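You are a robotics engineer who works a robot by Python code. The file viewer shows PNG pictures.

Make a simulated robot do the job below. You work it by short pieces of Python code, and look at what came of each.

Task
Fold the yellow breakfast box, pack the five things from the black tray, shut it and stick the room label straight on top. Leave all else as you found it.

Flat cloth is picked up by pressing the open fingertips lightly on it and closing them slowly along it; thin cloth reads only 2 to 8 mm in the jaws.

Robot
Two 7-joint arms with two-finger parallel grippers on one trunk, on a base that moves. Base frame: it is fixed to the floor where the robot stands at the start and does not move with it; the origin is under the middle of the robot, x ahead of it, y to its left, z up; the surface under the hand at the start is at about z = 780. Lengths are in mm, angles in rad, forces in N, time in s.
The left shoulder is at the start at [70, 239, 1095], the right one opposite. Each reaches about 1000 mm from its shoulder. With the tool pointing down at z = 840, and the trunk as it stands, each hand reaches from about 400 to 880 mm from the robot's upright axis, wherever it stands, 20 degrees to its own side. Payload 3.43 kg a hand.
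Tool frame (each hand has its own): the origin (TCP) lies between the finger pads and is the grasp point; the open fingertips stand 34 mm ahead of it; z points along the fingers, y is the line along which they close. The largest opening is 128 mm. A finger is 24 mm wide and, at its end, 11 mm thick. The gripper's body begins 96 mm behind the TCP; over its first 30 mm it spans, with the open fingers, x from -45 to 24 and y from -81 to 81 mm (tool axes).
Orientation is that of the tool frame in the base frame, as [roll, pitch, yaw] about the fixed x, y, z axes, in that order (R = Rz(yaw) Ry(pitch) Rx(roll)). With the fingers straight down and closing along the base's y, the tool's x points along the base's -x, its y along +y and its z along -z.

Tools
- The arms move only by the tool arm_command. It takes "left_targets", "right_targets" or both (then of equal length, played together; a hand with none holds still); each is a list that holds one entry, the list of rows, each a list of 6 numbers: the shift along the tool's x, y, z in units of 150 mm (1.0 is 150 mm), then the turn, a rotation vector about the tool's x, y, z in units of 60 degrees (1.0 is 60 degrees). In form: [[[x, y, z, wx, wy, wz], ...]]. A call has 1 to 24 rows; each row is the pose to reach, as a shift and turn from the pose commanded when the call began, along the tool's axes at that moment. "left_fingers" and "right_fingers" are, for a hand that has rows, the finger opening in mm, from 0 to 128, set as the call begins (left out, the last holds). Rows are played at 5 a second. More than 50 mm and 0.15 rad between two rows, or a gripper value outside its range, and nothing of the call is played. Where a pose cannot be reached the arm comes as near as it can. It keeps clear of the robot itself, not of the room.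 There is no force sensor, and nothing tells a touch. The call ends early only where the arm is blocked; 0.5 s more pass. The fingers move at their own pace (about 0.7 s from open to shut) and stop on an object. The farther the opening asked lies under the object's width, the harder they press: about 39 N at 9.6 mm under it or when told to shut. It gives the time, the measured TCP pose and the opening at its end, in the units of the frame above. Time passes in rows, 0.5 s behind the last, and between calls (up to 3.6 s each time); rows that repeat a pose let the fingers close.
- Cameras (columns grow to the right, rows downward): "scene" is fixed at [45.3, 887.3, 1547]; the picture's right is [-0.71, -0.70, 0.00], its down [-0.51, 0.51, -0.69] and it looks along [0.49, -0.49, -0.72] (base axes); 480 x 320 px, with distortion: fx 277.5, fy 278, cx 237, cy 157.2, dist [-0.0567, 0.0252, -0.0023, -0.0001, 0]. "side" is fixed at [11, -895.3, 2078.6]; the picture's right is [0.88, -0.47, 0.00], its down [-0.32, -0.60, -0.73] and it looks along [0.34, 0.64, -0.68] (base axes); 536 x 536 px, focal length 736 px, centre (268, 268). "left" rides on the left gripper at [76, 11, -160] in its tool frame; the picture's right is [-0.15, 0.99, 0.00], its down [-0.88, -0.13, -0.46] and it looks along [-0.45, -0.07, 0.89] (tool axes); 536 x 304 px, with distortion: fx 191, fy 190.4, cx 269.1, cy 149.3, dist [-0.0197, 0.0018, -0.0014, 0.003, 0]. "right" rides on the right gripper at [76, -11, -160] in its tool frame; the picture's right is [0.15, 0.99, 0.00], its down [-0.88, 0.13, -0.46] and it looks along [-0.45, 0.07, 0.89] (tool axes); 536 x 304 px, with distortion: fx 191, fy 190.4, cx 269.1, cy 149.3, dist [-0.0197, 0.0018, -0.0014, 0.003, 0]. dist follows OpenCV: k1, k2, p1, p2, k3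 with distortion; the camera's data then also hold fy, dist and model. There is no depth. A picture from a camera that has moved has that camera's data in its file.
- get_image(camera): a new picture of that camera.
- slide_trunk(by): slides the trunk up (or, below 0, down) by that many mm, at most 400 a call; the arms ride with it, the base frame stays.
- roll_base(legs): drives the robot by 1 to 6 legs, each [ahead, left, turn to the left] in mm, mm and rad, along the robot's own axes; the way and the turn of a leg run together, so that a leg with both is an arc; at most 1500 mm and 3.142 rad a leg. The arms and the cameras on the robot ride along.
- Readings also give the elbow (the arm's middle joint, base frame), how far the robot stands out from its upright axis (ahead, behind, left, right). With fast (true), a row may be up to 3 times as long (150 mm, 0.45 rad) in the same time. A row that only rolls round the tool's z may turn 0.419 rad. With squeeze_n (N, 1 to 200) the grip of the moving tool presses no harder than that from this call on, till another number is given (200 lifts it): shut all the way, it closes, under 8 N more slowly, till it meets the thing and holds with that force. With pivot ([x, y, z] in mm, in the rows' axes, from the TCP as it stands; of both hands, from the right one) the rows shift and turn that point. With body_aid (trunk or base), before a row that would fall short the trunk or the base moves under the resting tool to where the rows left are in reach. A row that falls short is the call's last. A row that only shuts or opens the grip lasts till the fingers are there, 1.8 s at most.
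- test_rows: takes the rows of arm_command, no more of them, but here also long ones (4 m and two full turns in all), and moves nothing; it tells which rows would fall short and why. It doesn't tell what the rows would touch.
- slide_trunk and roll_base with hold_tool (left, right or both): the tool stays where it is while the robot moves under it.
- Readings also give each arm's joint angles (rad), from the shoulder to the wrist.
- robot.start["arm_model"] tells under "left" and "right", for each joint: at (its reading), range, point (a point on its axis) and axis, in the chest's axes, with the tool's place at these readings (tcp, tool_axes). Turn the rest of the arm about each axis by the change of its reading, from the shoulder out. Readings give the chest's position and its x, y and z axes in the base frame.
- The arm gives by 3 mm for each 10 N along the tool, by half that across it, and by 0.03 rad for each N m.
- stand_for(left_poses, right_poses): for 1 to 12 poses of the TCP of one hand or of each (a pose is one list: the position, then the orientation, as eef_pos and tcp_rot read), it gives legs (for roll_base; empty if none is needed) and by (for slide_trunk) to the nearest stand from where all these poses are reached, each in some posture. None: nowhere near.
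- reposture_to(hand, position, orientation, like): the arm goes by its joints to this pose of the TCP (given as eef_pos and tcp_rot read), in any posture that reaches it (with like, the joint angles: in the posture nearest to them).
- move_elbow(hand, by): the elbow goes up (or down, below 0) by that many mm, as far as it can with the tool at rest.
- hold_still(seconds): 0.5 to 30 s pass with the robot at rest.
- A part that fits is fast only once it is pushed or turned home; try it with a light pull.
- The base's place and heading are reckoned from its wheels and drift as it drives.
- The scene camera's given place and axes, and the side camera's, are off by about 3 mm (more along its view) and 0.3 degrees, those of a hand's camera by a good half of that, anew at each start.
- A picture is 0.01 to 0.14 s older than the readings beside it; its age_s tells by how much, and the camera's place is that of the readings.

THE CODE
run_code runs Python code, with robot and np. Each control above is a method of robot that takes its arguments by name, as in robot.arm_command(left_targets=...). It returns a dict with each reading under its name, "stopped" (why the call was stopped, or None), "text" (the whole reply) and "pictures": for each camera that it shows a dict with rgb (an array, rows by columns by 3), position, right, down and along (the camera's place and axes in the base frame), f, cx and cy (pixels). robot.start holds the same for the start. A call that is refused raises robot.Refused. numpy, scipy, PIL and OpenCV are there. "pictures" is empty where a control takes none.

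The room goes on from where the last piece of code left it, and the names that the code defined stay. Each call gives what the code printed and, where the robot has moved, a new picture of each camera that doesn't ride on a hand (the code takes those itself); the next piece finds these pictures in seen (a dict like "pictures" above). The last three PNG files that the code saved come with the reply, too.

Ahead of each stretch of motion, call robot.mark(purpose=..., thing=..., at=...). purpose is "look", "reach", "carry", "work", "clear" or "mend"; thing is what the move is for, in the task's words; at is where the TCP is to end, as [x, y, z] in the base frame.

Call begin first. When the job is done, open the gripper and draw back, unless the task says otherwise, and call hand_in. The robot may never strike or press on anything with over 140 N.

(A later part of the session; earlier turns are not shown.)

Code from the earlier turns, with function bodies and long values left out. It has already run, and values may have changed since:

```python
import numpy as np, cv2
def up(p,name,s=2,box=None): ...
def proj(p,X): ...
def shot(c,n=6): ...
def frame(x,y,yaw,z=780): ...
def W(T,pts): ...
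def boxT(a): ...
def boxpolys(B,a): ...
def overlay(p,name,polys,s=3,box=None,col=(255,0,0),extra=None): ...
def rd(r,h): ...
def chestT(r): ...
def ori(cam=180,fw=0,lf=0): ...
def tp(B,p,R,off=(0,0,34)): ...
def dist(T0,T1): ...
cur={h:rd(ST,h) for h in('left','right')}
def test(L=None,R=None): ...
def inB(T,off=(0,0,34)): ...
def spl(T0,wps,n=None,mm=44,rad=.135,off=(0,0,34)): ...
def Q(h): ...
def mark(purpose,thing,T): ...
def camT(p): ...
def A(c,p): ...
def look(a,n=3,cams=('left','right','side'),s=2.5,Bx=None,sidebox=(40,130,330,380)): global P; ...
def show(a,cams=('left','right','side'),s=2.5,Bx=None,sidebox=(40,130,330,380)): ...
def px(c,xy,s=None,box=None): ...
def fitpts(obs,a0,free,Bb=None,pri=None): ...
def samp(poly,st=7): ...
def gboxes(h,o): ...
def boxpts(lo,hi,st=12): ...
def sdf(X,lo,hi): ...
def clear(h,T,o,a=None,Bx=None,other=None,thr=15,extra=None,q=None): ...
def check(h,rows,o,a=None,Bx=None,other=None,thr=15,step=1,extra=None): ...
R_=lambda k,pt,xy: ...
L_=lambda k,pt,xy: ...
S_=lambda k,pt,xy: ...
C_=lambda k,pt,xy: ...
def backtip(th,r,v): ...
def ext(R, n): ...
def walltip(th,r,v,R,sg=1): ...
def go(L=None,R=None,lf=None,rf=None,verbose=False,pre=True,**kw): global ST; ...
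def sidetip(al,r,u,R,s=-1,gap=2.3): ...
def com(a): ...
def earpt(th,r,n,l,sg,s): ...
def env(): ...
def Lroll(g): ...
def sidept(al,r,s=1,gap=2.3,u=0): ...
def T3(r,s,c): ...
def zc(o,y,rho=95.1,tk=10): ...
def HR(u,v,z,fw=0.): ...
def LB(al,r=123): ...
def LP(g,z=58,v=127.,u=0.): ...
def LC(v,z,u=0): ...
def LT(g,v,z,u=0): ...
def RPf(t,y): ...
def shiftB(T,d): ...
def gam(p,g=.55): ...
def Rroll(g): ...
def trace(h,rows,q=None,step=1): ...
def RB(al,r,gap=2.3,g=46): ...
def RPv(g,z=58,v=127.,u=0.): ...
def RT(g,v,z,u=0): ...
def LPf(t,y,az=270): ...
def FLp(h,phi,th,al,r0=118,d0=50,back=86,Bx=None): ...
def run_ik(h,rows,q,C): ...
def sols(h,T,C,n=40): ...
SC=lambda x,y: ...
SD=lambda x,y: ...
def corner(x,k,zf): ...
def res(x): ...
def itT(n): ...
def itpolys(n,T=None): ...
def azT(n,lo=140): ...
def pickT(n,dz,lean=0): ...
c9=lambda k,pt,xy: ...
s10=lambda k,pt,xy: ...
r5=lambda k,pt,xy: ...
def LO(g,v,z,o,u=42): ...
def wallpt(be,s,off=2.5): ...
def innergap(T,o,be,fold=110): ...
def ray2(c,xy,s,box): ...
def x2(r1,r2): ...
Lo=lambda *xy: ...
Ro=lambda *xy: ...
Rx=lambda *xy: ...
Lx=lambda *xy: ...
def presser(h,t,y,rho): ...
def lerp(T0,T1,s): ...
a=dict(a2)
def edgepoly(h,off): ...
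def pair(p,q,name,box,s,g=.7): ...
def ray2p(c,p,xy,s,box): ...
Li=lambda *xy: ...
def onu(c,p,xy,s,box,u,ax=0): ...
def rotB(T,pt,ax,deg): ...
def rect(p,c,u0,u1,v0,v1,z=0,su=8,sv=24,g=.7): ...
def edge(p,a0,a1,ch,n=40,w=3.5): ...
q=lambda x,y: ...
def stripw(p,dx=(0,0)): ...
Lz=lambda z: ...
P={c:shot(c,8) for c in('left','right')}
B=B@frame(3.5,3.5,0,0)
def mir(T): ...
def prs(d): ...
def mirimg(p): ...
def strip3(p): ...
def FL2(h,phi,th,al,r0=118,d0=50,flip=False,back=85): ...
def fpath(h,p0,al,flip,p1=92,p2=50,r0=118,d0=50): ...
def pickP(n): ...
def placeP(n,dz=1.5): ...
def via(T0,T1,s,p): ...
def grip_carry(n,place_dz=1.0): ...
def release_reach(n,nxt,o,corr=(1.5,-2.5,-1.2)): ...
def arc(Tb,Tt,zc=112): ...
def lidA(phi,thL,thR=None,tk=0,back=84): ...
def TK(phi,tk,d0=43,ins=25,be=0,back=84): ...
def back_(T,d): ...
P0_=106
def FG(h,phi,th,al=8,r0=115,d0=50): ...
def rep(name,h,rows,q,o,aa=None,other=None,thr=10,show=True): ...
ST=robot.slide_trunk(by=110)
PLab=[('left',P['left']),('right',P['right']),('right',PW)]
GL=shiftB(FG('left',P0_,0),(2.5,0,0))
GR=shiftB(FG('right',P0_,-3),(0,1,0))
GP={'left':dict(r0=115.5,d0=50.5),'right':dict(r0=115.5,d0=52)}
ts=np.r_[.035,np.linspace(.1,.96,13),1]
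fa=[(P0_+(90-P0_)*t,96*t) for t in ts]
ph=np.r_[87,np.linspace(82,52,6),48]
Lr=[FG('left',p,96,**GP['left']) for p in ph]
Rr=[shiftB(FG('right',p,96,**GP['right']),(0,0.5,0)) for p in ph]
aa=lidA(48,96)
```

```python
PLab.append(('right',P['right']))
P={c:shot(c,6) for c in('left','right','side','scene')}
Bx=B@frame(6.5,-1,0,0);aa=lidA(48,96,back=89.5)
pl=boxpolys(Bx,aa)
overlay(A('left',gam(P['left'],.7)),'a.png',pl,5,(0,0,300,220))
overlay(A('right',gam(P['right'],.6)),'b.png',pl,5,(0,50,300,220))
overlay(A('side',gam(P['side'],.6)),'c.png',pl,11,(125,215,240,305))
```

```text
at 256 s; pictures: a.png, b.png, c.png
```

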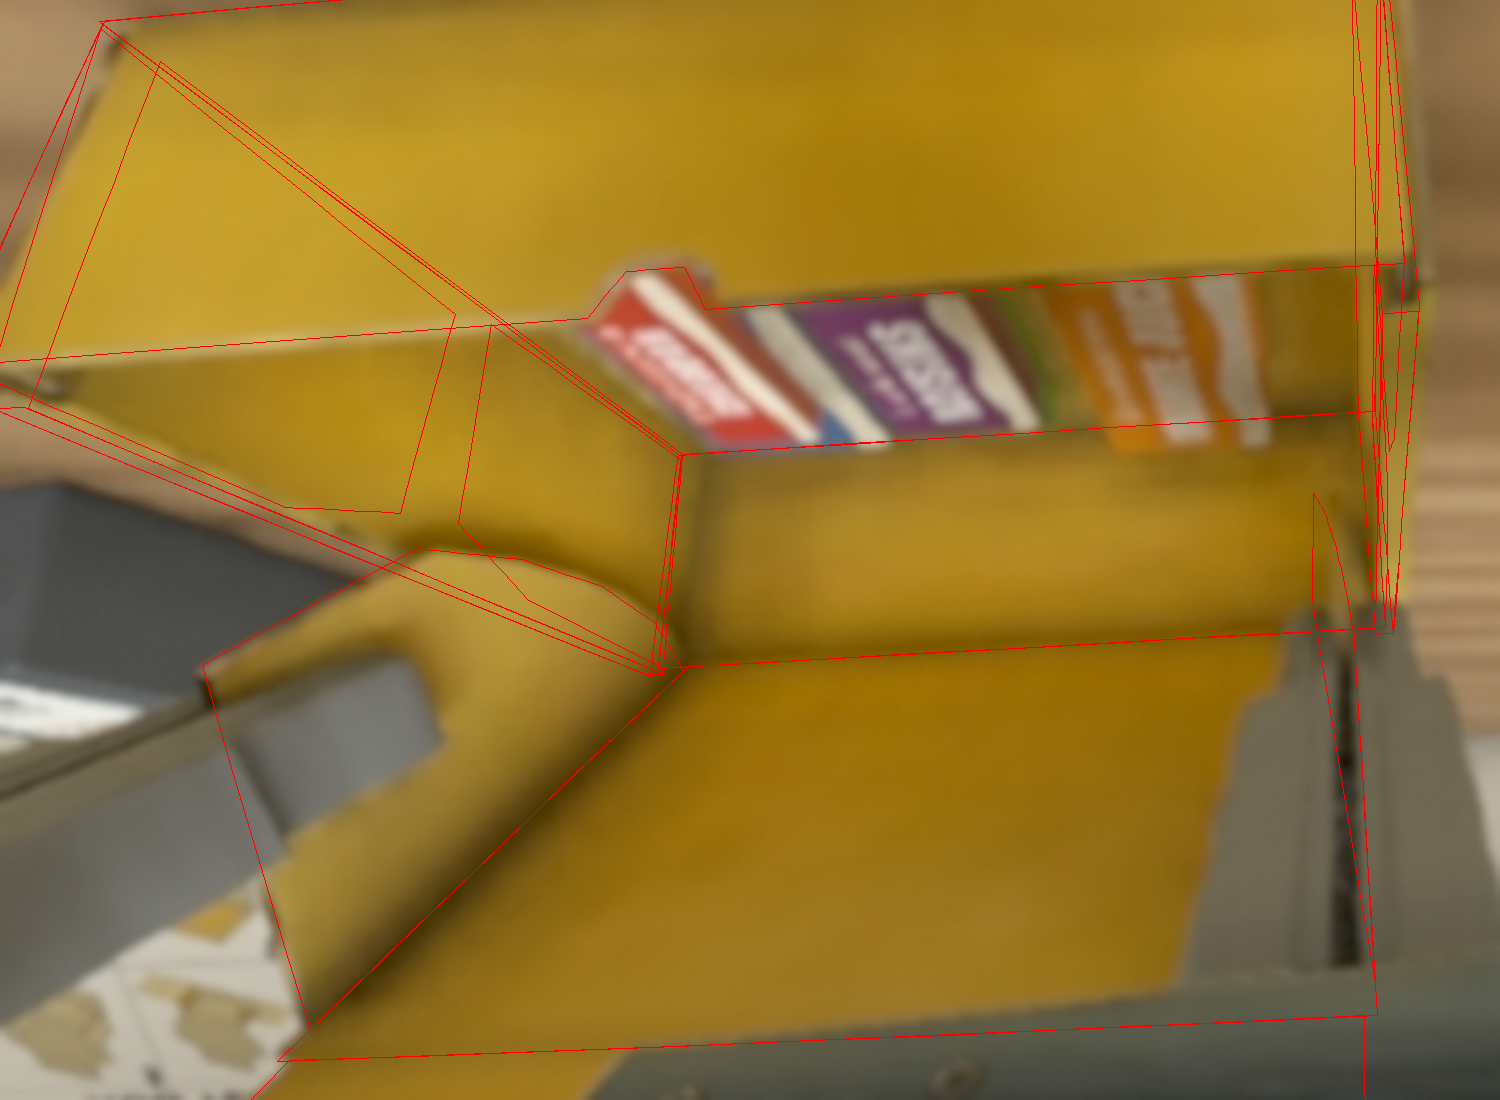

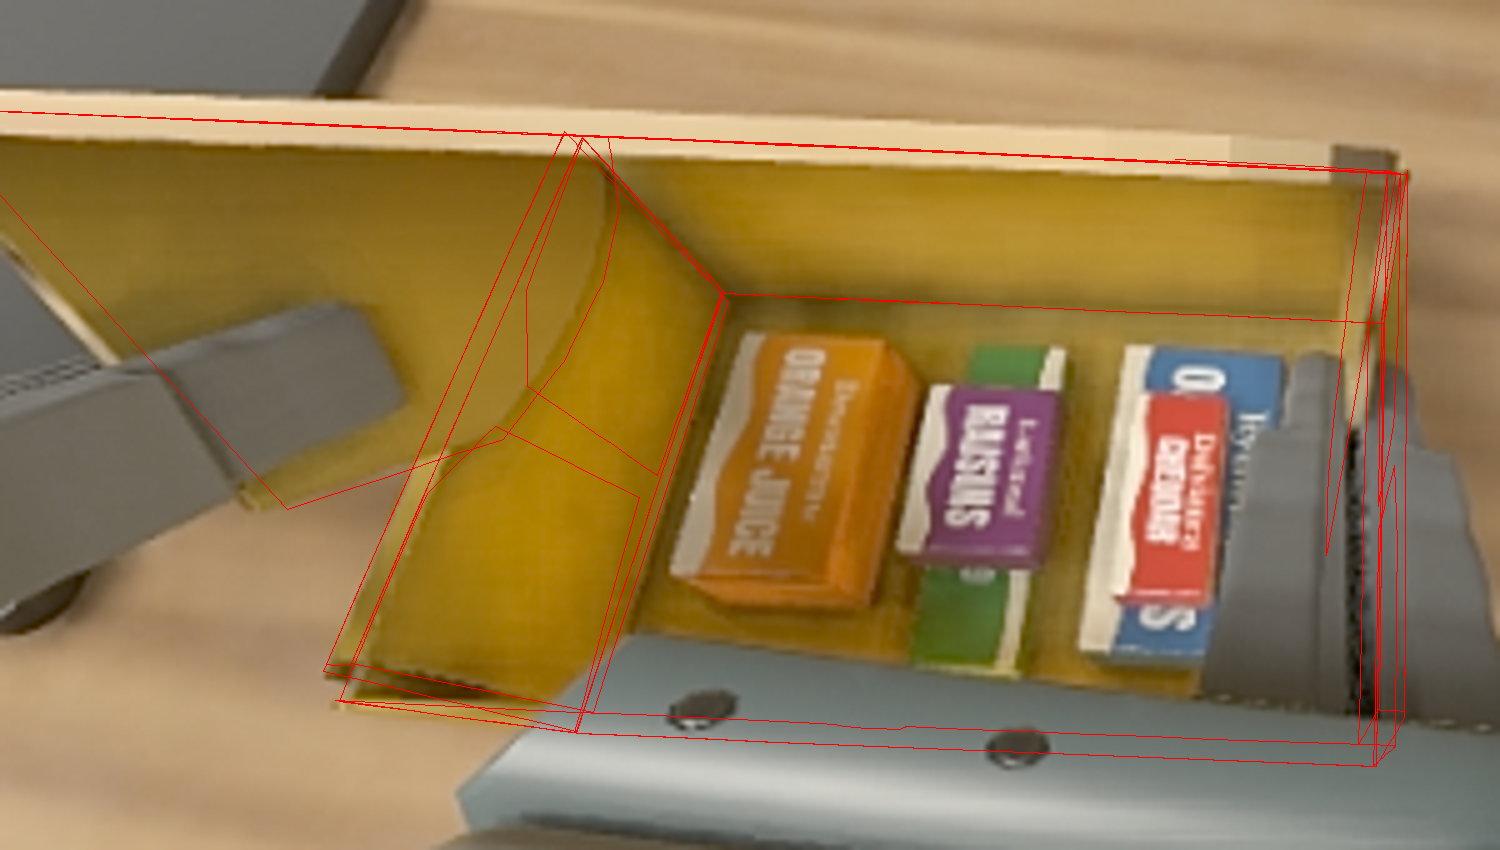

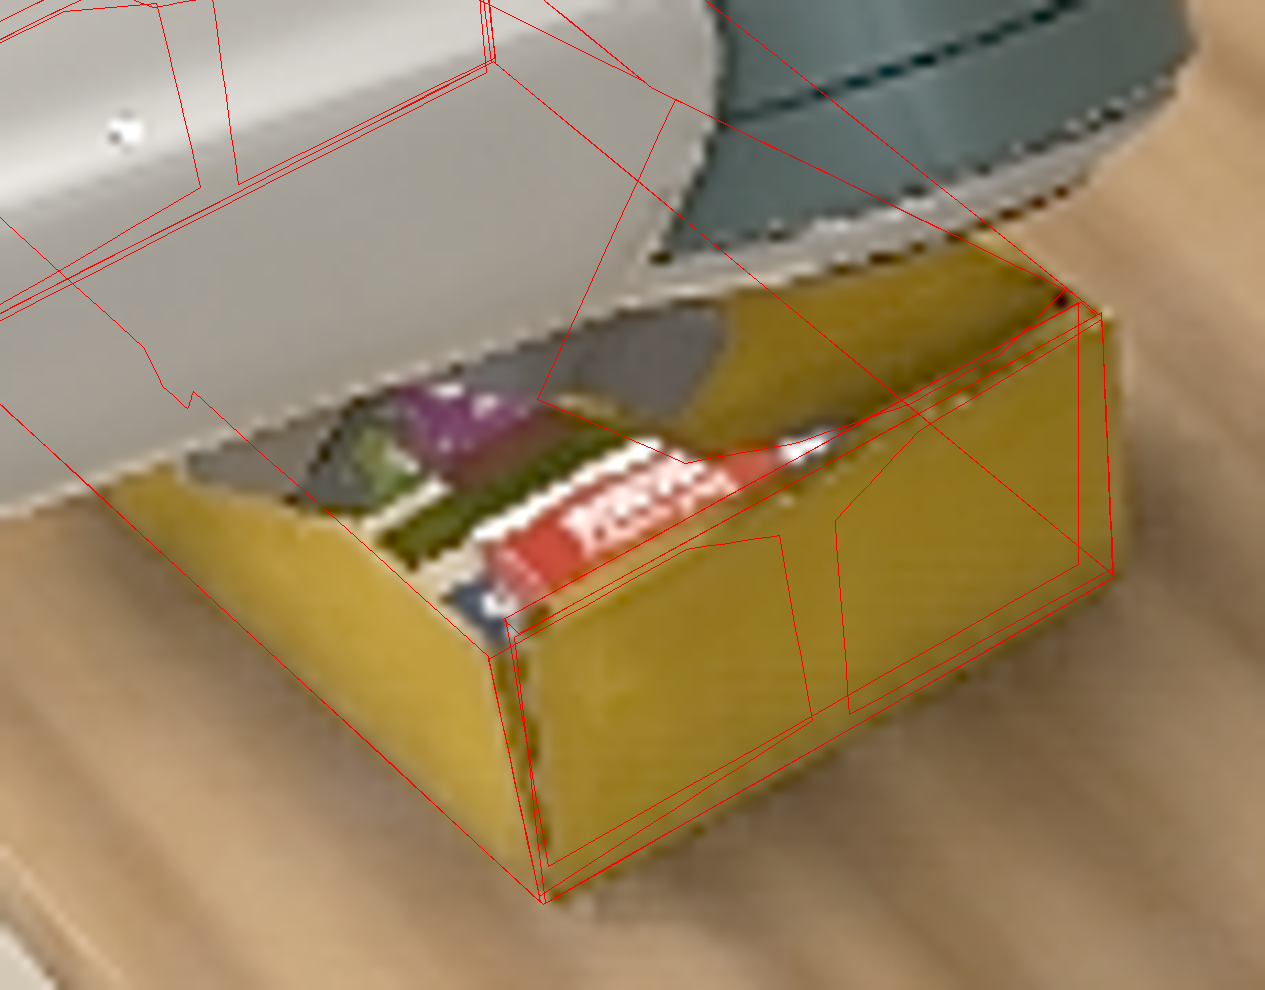

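```python
B=B@frame(6.5,-.5,0,0);Bi=np.linalg.inv(B);a.update(back=89.5);BK=89.5;C2=chestT(ST)
def lidA(phi,thL,thR=None,tk=0,back=89.5):
    return dict(a,back=back,lid=180-phi-back,dL=thL,dR=thL if thR is None else thR,tuck=tk)
G=cur['right'];T1=shiftB(back_(G,42),(0,-3,0));K=shiftB(TK(48.3,0,d0=44,back=BK),(0,0,-1));Kp=back_(K,52)
rows=[G]+spl(G,[T1,tp(B,(-52,-162,195),ori(-10,22,-25)),Kp,K],rad=.14)
rep('toTuck','right',rows,Q('right'),30,lidA(48,96,88),other=([cur['left']],3),thr=8)
trace('right',rows,step=3)
test(R=rows);
```

```text
toTuck right 19 w0.0 m0.08 q4 1.67..2.43 q6 0.55..1.54 [ 1.31  0.91 -1.68  1.72  0.07  0.81  0.44] elbow [-299. -563.  335.]
     0 [ -19. -109.  120.] F+/dR:5 f+/dR:5
0 [ -19. -109.  120.] [ 1.77  0.37 -2.23  2.31 -2.64  1.46  2.3 ] e0 [-162. -382.  477.]
3 [ -52. -132.  173.] [ 1.96  0.63 -2.17  2.4  -2.39  1.09  2.11] e0 [-230. -479.  534.]
6 [ -52. -162.  196.] [ 2.14  0.82 -2.3   2.17 -1.62  0.57  1.37] e0 [-302. -542.  561.]
9 [ -52. -161.  211.] [ 1.95  0.96 -2.11  1.98 -0.94  0.64  0.85] e0 [-320. -578.  497.]
12 [ -52. -156.  223.] [ 1.69  1.01 -1.9   1.82 -0.5   0.78  0.61] e0 [-324. -590.  433.]
15 [ -52. -147.  231.] [ 1.45  1.   -1.76  1.7  -0.14  0.89  0.5 ] e0 [-322. -587.  377.]
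18 [-52. -86. 232.] [ 1.31  0.91 -1.68  1.72  0.07  0.81  0.44] e0 [-299. -563.  335.]
every row is in reach
at 256 s; pictures: scene, side
```

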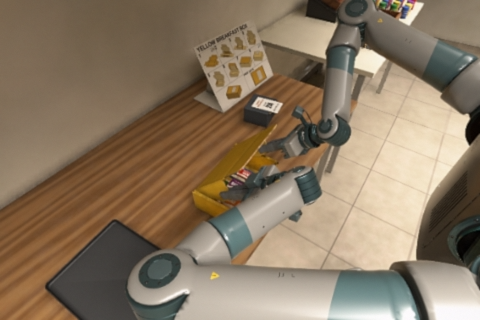

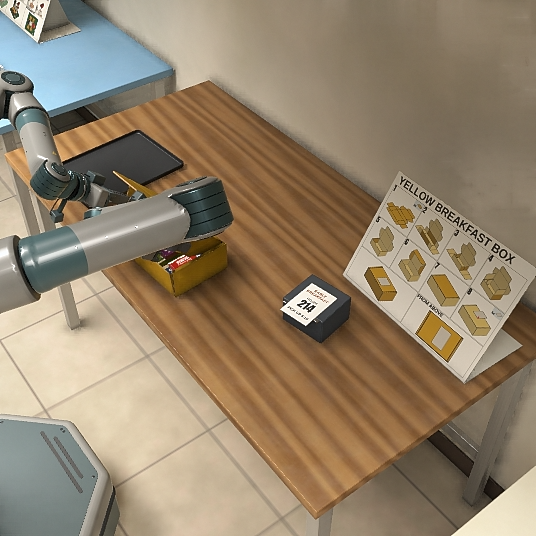

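```python
rows=rows[:-1]+[lerp(rows[-2],rows[-1],.6),rows[-1]]
print([inB(T).round() for T in rows[-5:]])
mark('reach','tuck flap of the lid',K)
go(None,rows,rf=30)
aa=lidA(48.3,96,88)
look(aa,3,('left','right','side'),sidebox=(70,110,310,340))
```

```text
[array([ -52., -147.,  231.]), array([ -52., -142.,  232.]), array([ -52., -129.,  232.]), array([ -52., -103.,  232.]), array([-52., -86., 232.])]
t 261.6 left tip [-21.7 112.2 124.2] err [-3.9  2.   3.5] rot [ 0.003 -0.005 -0.001] op 1.8 [ 1.4   0.56 -1.79  2.38  0.42 -1.76  1.96]
t 261.6 right tip [-51.6 -87.7 231.3] err [ 0.4 -1.7 -0.8] rot [-0.005 -0.002 -0.002] op 29.8 [ 1.26  0.93 -1.6   1.73 -0.    0.81  0.5 ]
at 262 s; pictures: scene, side, a.png, b.png, c.png
```

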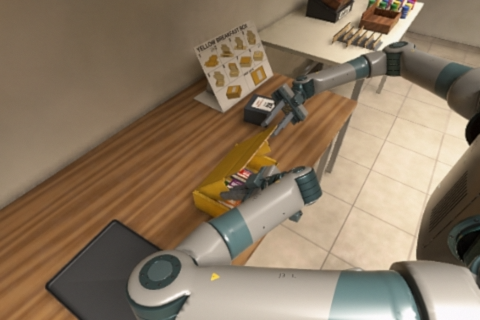

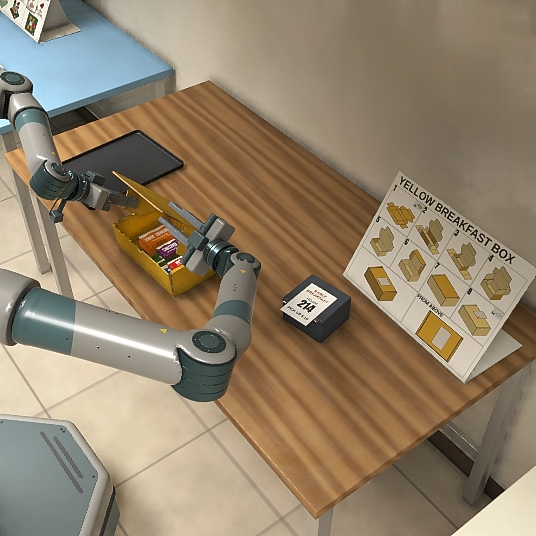

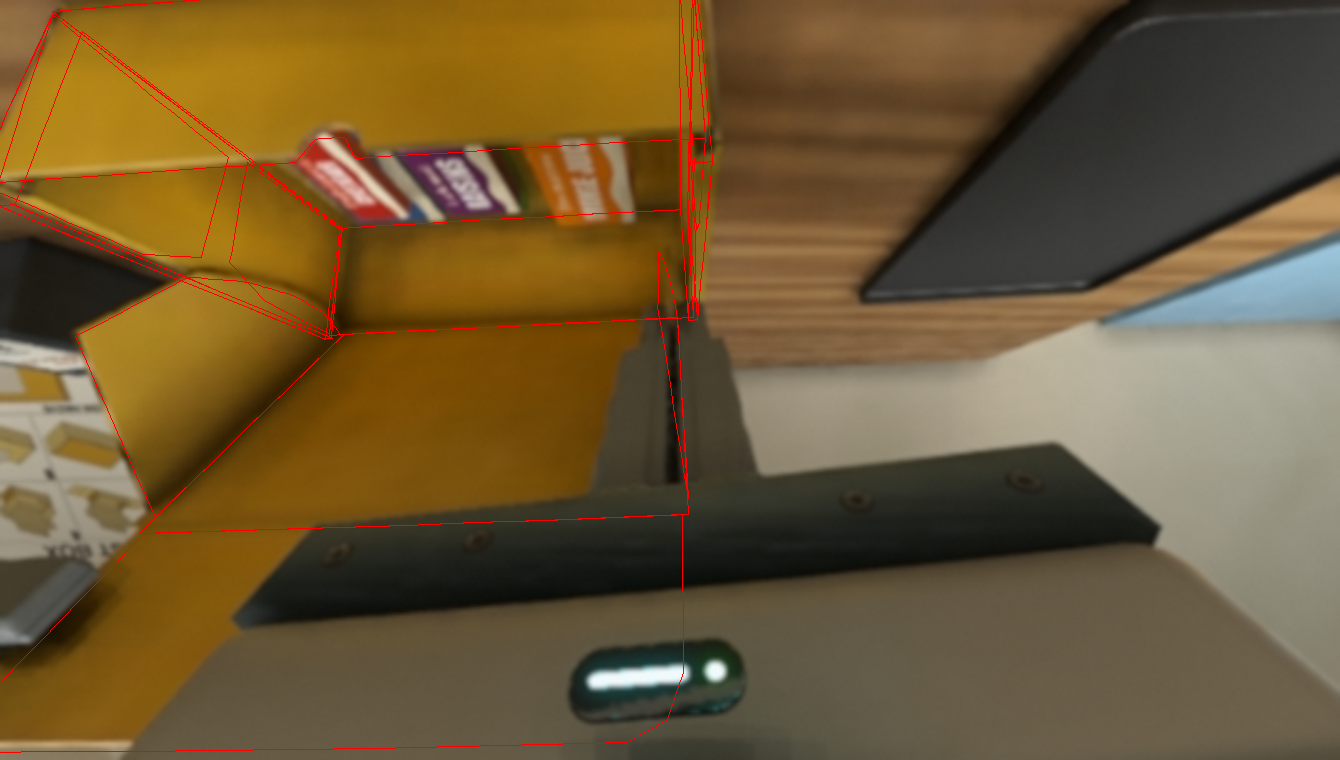

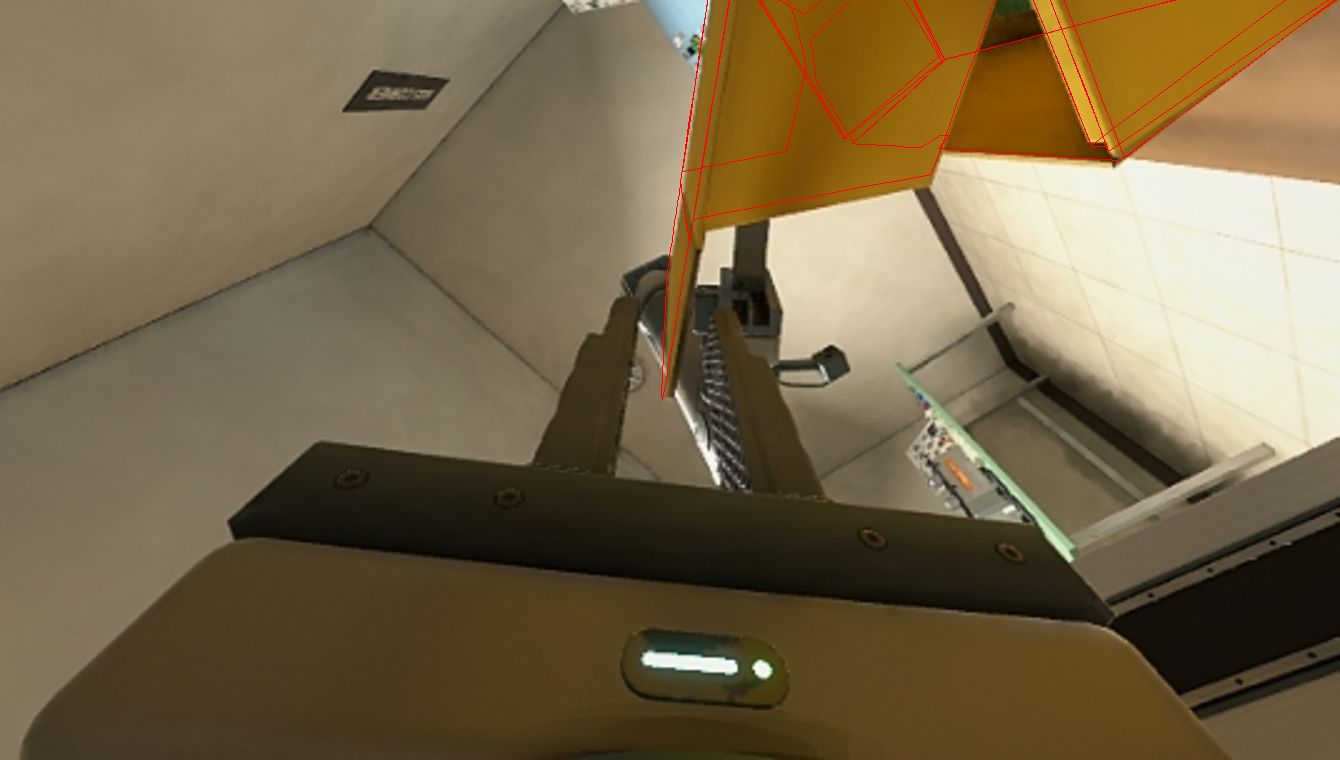

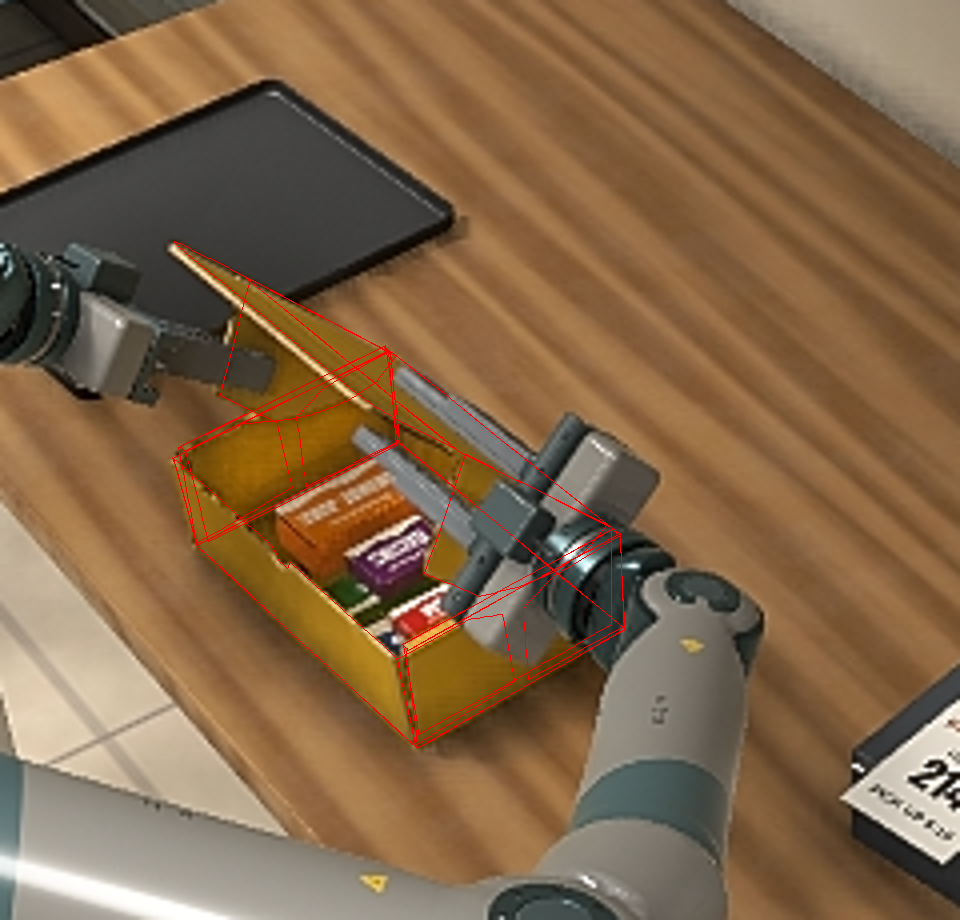

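```python
Pr=shot('right',6);up(gam(Pr,.6),'a.png',9,(240,50,390,175))
overlay(A('right',gam(Pr,.6)),'b.png',boxpolys(B,aa),9,(240,50,390,175))
```

```text
at 262 s; pictures: a.png, b.png
```

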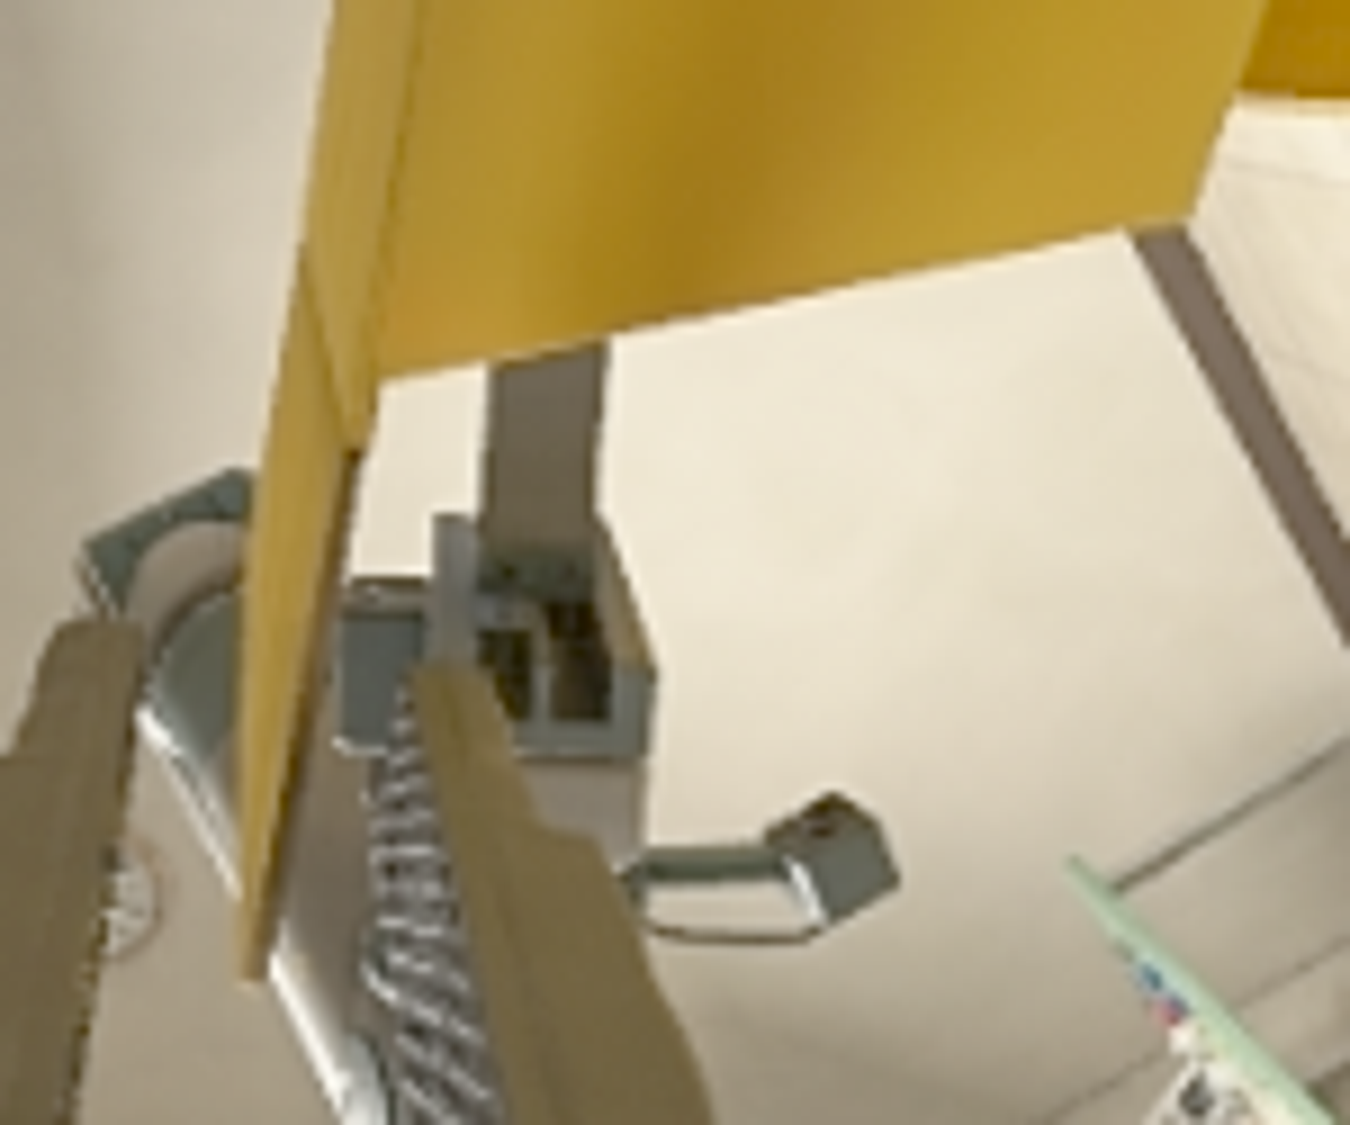

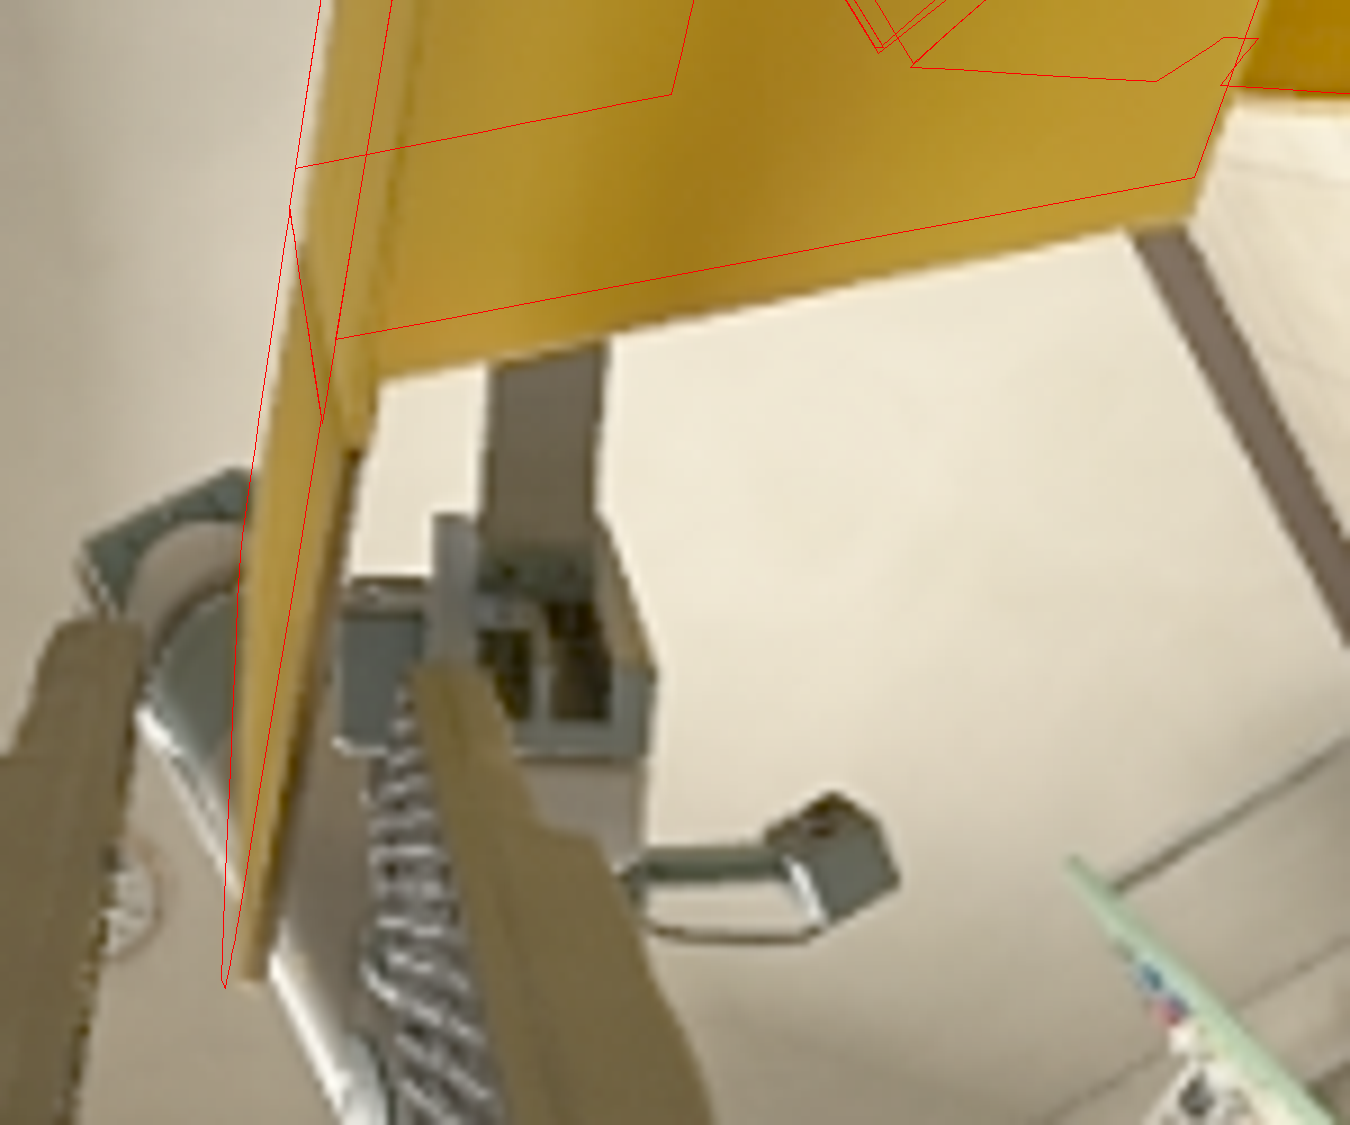

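```python
Tl=np.linalg.inv(boxT(aa)['lid'])
for nm,xy,v in [('hinge outer',(345,452),-111.5),('hinge inner',(364,455),-111.5),('flap root',(380,383),-115),('flap tip',(1190,218),-119),('tuck tip',(252,982),-103)]:
    p_=onu('right',Pr,xy,9,(240,50),v,1);l=W(Tl,p_);print(nm,p_,'r,d',(l[0]-162).round(1),l[2].round(1))
l=W(Tl,inB(rd(ST,'right')));print('fingertip',l[0]-162,l[1],l[2])
pp=A('right',Pr);print([ (proj(pp,W(rd(ST,'right'),[12,y,34]))+.5-[240,50])*9 for y in(-15,15)])
```

```text
hinge outer [ -27.7 -111.5  199.7] r,d 162.8 2.8
hinge inner [ -29.2 -111.5  198.4] r,d 162.8 4.8
flap root [ -24.  -115.   192.6] r,d 155.1 4.8
flap tip [ -58.5 -119.   127.4] r,d 129.3 73.9
tuck tip [ -72.1 -103.   249. ] r,d 229.2 3.2
fingertip 202.36259821097133 -87.7128354809014 -0.37296746831044914
[array([145.083, 617.016]), array([394.589, 652.103])]
at 262 s; pictures: none, as the robot has not moved
```

```python
B=B@frame(-2.5,0,0,0);Bi=np.linalg.inv(B)
def TKr(p,t): return shiftB(TK(p,t,d0=44,back=BK),(-.8,1,1.2))
K=TKr(47.2,0);print(inB(K),inB(cur['right']),(np.linalg.inv(cur['right'])@K)[:3,3])
ts=np.r_[.03,np.linspace(.09,.97,13),1]
ta=[(47.2,0)]*4+[(47.2-17.2*(.45*t+.55*t**3),104*t) for t in ts]
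Rr=[TKr(*x) for x in ta]
G=cur['left'];T1=shiftB(back_(G,42),(0,4,0));TH=tp(B,(-46,20,190),ori(180,6,0))
Lr=[G]+spl(G,[T1,via(G,TH,.12,(-62,165,178)),via(G,TH,.6,(-52,135,232)),via(G,TH,.9,(-47,50,222)),TH],n=len(Rr)-1,rad=.14)
As=[lidA(p,88,88,t) for p,t in ta]
print(len(Lr),len(Rr))
rep('L','left',Lr,Q('left'),30,As,other=(Rr,2),thr=15)
rep('R','right',Rr,Q('right'),2);
for i in range(8,len(ta)): print(i,np.round(ta[i]),inB(Rr[i]).round(),[x for x in clear('right',Rr[i],2,As[i],thr=14) if x[2]!='tuck'][:4],'tip',W(boxT(As[i])['tuck'],[397,0,-2.5]).round())
```

```text
[-55.791 -85.    231.727] [-49.576 -86.    232.143] [-3.824  4.917  1.   ]
19 19
L left 19 w18.2 m0.00 q4 1.86..2.51 q6 1.46..1.82 [ 1.76  0.37 -1.7   1.86  1.62 -1.46  1.53] elbow [-125.  353.  490.]
     0 [-15. 110. 121.] F+/dL:7 f+/dL:7 body/tuck:9
     1 [-31. 111. 133.] f+/dL:8
     2 [-46. 113. 146.] f+/dL:11
     3 [-54. 126. 157.] f-/dL:11
R right 19 w0.0 m0.75 q4 1.60..1.77 q6 0.79..0.94 [ 0.7   0.8  -1.05  1.6  -0.48  0.94 -1.45] elbow [-353. -529.  181.]
8 [45. 32.] [-75. -85. 204.] [] tip [-104.    0.  211.]
9 [44. 40.] [-78. -85. 196.] [] tip [-108.    0.  198.]
10 [43. 47.] [-80. -85. 187.] [] tip [-110.    0.  185.]
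11 [42. 55.] [-81. -85. 179.] [] tip [-110.    0.  171.]
12 [40. 63.] [-81. -85. 169.] [] tip [-109.    0.  158.]
13 [39. 70.] [-81. -85. 160.] [] tip [-107.    0.  144.]
14 [37. 78.] [-79. -85. 151.] [(11.0, 'F+', 'dR')] tip [-103.    0.  130.]
15 [36. 86.] [-77. -85. 141.] [(6.7, 'F+', 'dR'), (11.7, 'f+', 'dR')] tip [-98.   0. 117.]
16 [33. 93.] [-75. -85. 132.] [(3.7, 'F+', 'dR'), (7.2, 'f+', 'dR')] tip [-91.   0. 105.]
17 [ 31. 101.] [-72. -85. 123.] [(2.6, 'f+', 'dR'), (2.7, 'F+', 'dR')] tip [-83.   0.  93.]
18 [ 30. 104.] [-70. -85. 119.] [(0.8, 'f+', 'dR'), (2.8, 'F+', 'dR'), (13.8, 'f-', 'dR')] tip [-79.   0.  89.]
at 262 s; pictures: none, as the robot has not moved
```

```python
Lr=[G]+spl(G,[T1,via(G,TH,.2,(-48,168,172)),via(G,TH,.65,(-44,140,228)),via(G,TH,.92,(-46,50,220)),TH],n=len(Rr)-1,rad=.14)
rep('L','left',Lr,Q('left'),30,As,other=(Rr,2),thr=15)
mark('reach','tuck flap of the lid',K)
go(None,[K,K],rf=0)
aa=lidA(47.2,96,88)
look(aa,3,('right',))
```

```text
L left 19 w0.0 m0.02 q4 1.86..2.49 q6 1.54..1.82 [ 1.69  0.38 -1.61  1.86  1.58 -1.54  1.53] elbow [-121.  355.  463.]
     0 [-15. 110. 121.] F+/dL:7 f+/dL:7 body/tuck:9
     1 [-32. 111. 132.] f+/dL:8
     2 [-46. 113. 144.] f+/dL:10
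     3 [-48. 125. 155.] f-/dL:5
     4 [-48. 144. 161.] f-/dL:7
t 262.3 left tip [-19.5 111.5 124.4] err [-4.2  1.3  3.7] rot [-0.001 -0.004 -0.006] op 1.8 [ 1.4   0.57 -1.79  2.38  0.42 -1.76  1.96]
t 262.3 right tip [-53.8 -88.  229.9] err [ 2.  -3.  -1.8] rot [-0.008  0.008 -0.009] op 1.9 [ 1.25  0.94 -1.6   1.75 -0.01  0.8   0.49]
at 262 s; pictures: scene, side, a.png
```

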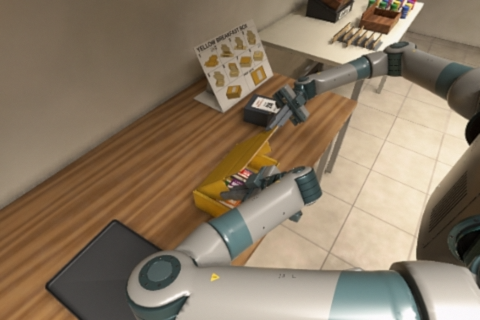

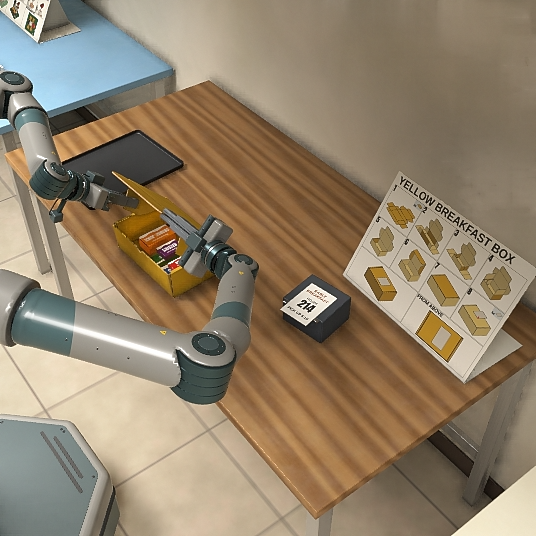

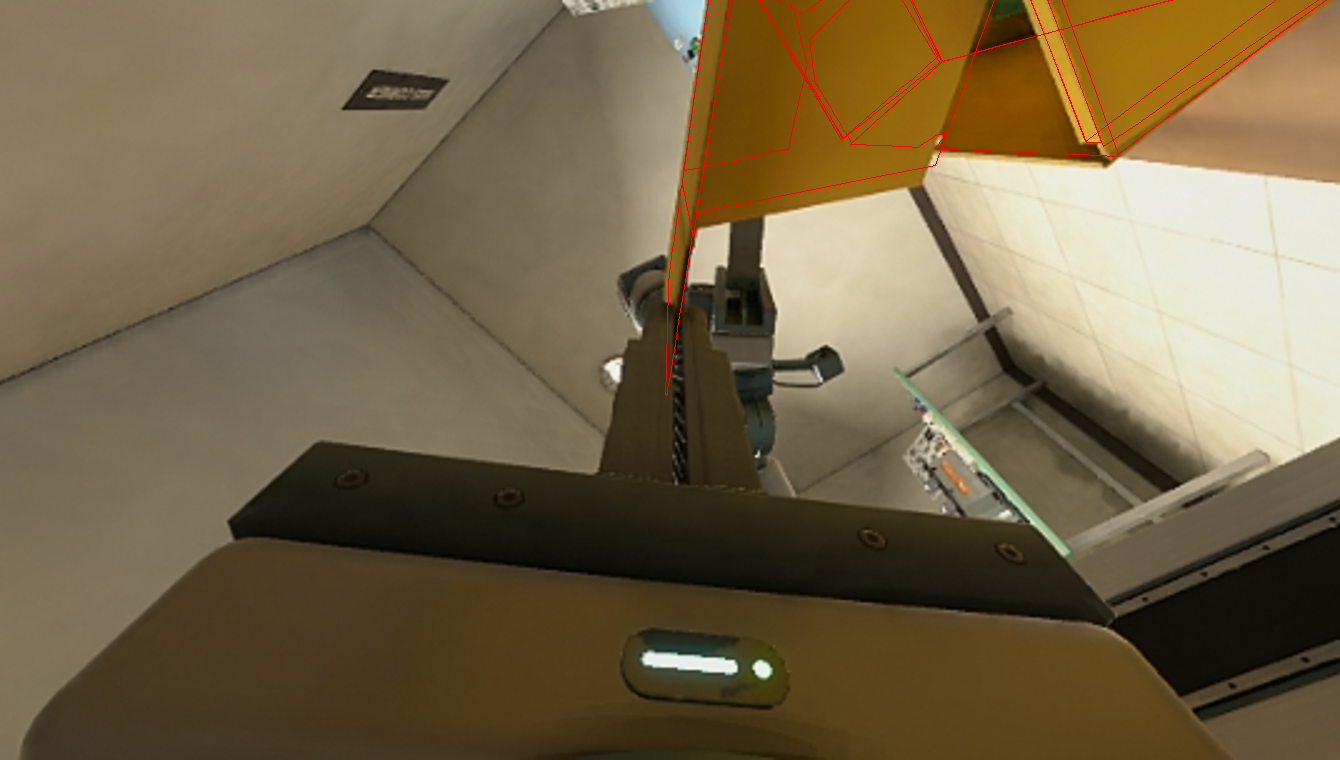

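```python
Pr=P['right'];Tt=np.linalg.inv(Bi@rd(ST,'right'))
p_=onu('right',Pr,(697,227),2.5,(0,0),-115,1);print('flap root in tool',W(Tt,p_).round(1))
def TKr(p,t): return shiftB(TK(p,t,d0=41,back=BK),(-1.5,1,1.5))
print(inB(TKr(47.2,0)),inB(cur['right']))
ta=[(47.2,0)]*4+[(47.2-17.7*(.45*t+.55*t**3),102*t) for t in ts]
Rr=[cur['right']]*2+[TKr(*x) for x in ta[2:]]
mark('work','tuck flap of the lid',Rr[-1])
go(Lr,Rr,lf=30)
aa=lidA(29.5,88,88,102)
look(aa,3,('left','right','side'),sidebox=(70,130,290,340))
```

```text
flap root in tool [46.6  2.1  7.6]
[-54.452 -85.    229.826] [-55.791 -85.    231.727]
Traceback (most recent call last):
  File "code214", line 8, in <module>
    go(Lr,Rr,lf=30)
    ~~^^^^^^^^^^^^^
  File "code50", line 16, in go
    r=robot.arm_command(**a);ST=r
Refused: row 13 steps farther than a row can; nothing moved
at 262 s; pictures: scene, side
```

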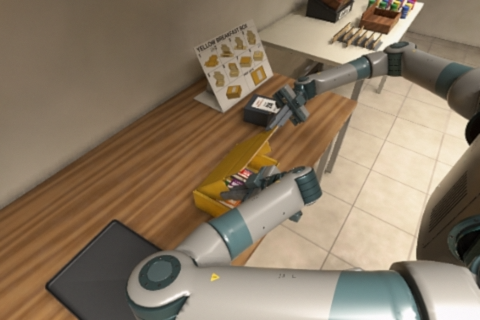

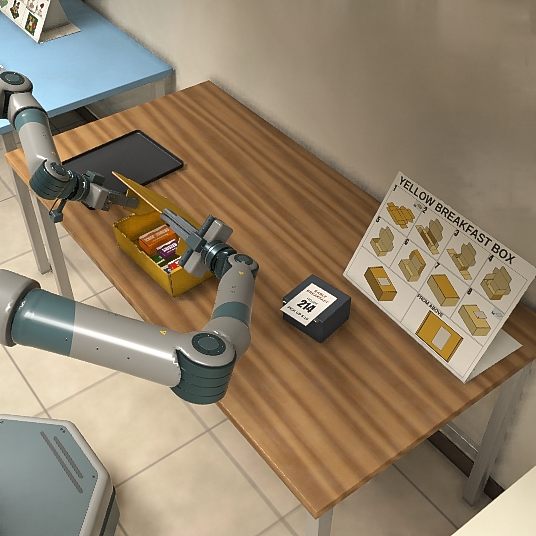

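```python
def TKr(p,t): return shiftB(TK(p,t,d0=39.5,back=BK),(-1.5,1,1.5))
ts=np.r_[.025,np.linspace(.08,.975,17),1]
ta=[(47.2,0)]*4+[(47.2-17.7*(.5*t+.5*t**3),102*t) for t in ts]
Rr=[cur['right']]*2+[TKr(*x) for x in ta[2:]]
Lr=[G]+spl(G,[T1,via(G,TH,.2,(-48,168,172)),via(G,TH,.65,(-44,140,228)),via(G,TH,.92,(-46,50,220)),TH],n=19,rad=.14)
print(len(Rr),max(dist(x,y)[1] for x,y in zip(Rr[:-1],Rr[1:])),max(dist(x,y)[1] for x,y in zip(Lr[:-1],Lr[1:])))
go(Lr,Rr,lf=30)
aa=lidA(29.5,88,88,102)
look(aa,3,('left','right','side'),sidebox=(70,130,290,340))
```

```text
23 0.13147625482882408 0.05923509068628218
t 268.3 left tip [-48.2  21.6 191.6] err [-2.2  1.6  1.6] rot [-0.003 -0.004 -0.002] op 29.6 [ 1.64  0.38 -1.52  1.88  1.54 -1.61  1.55]
t 268.3 right tip [-70.6 -87.2 124. ] err [ 0.5 -2.2  1.1] rot [0.001 0.012 0.01 ] op 1.9 [ 0.71  0.82 -1.04  1.62 -0.47  0.95 -1.42]
at 268 s; pictures: scene, side, a.png, b.png, c.png
```

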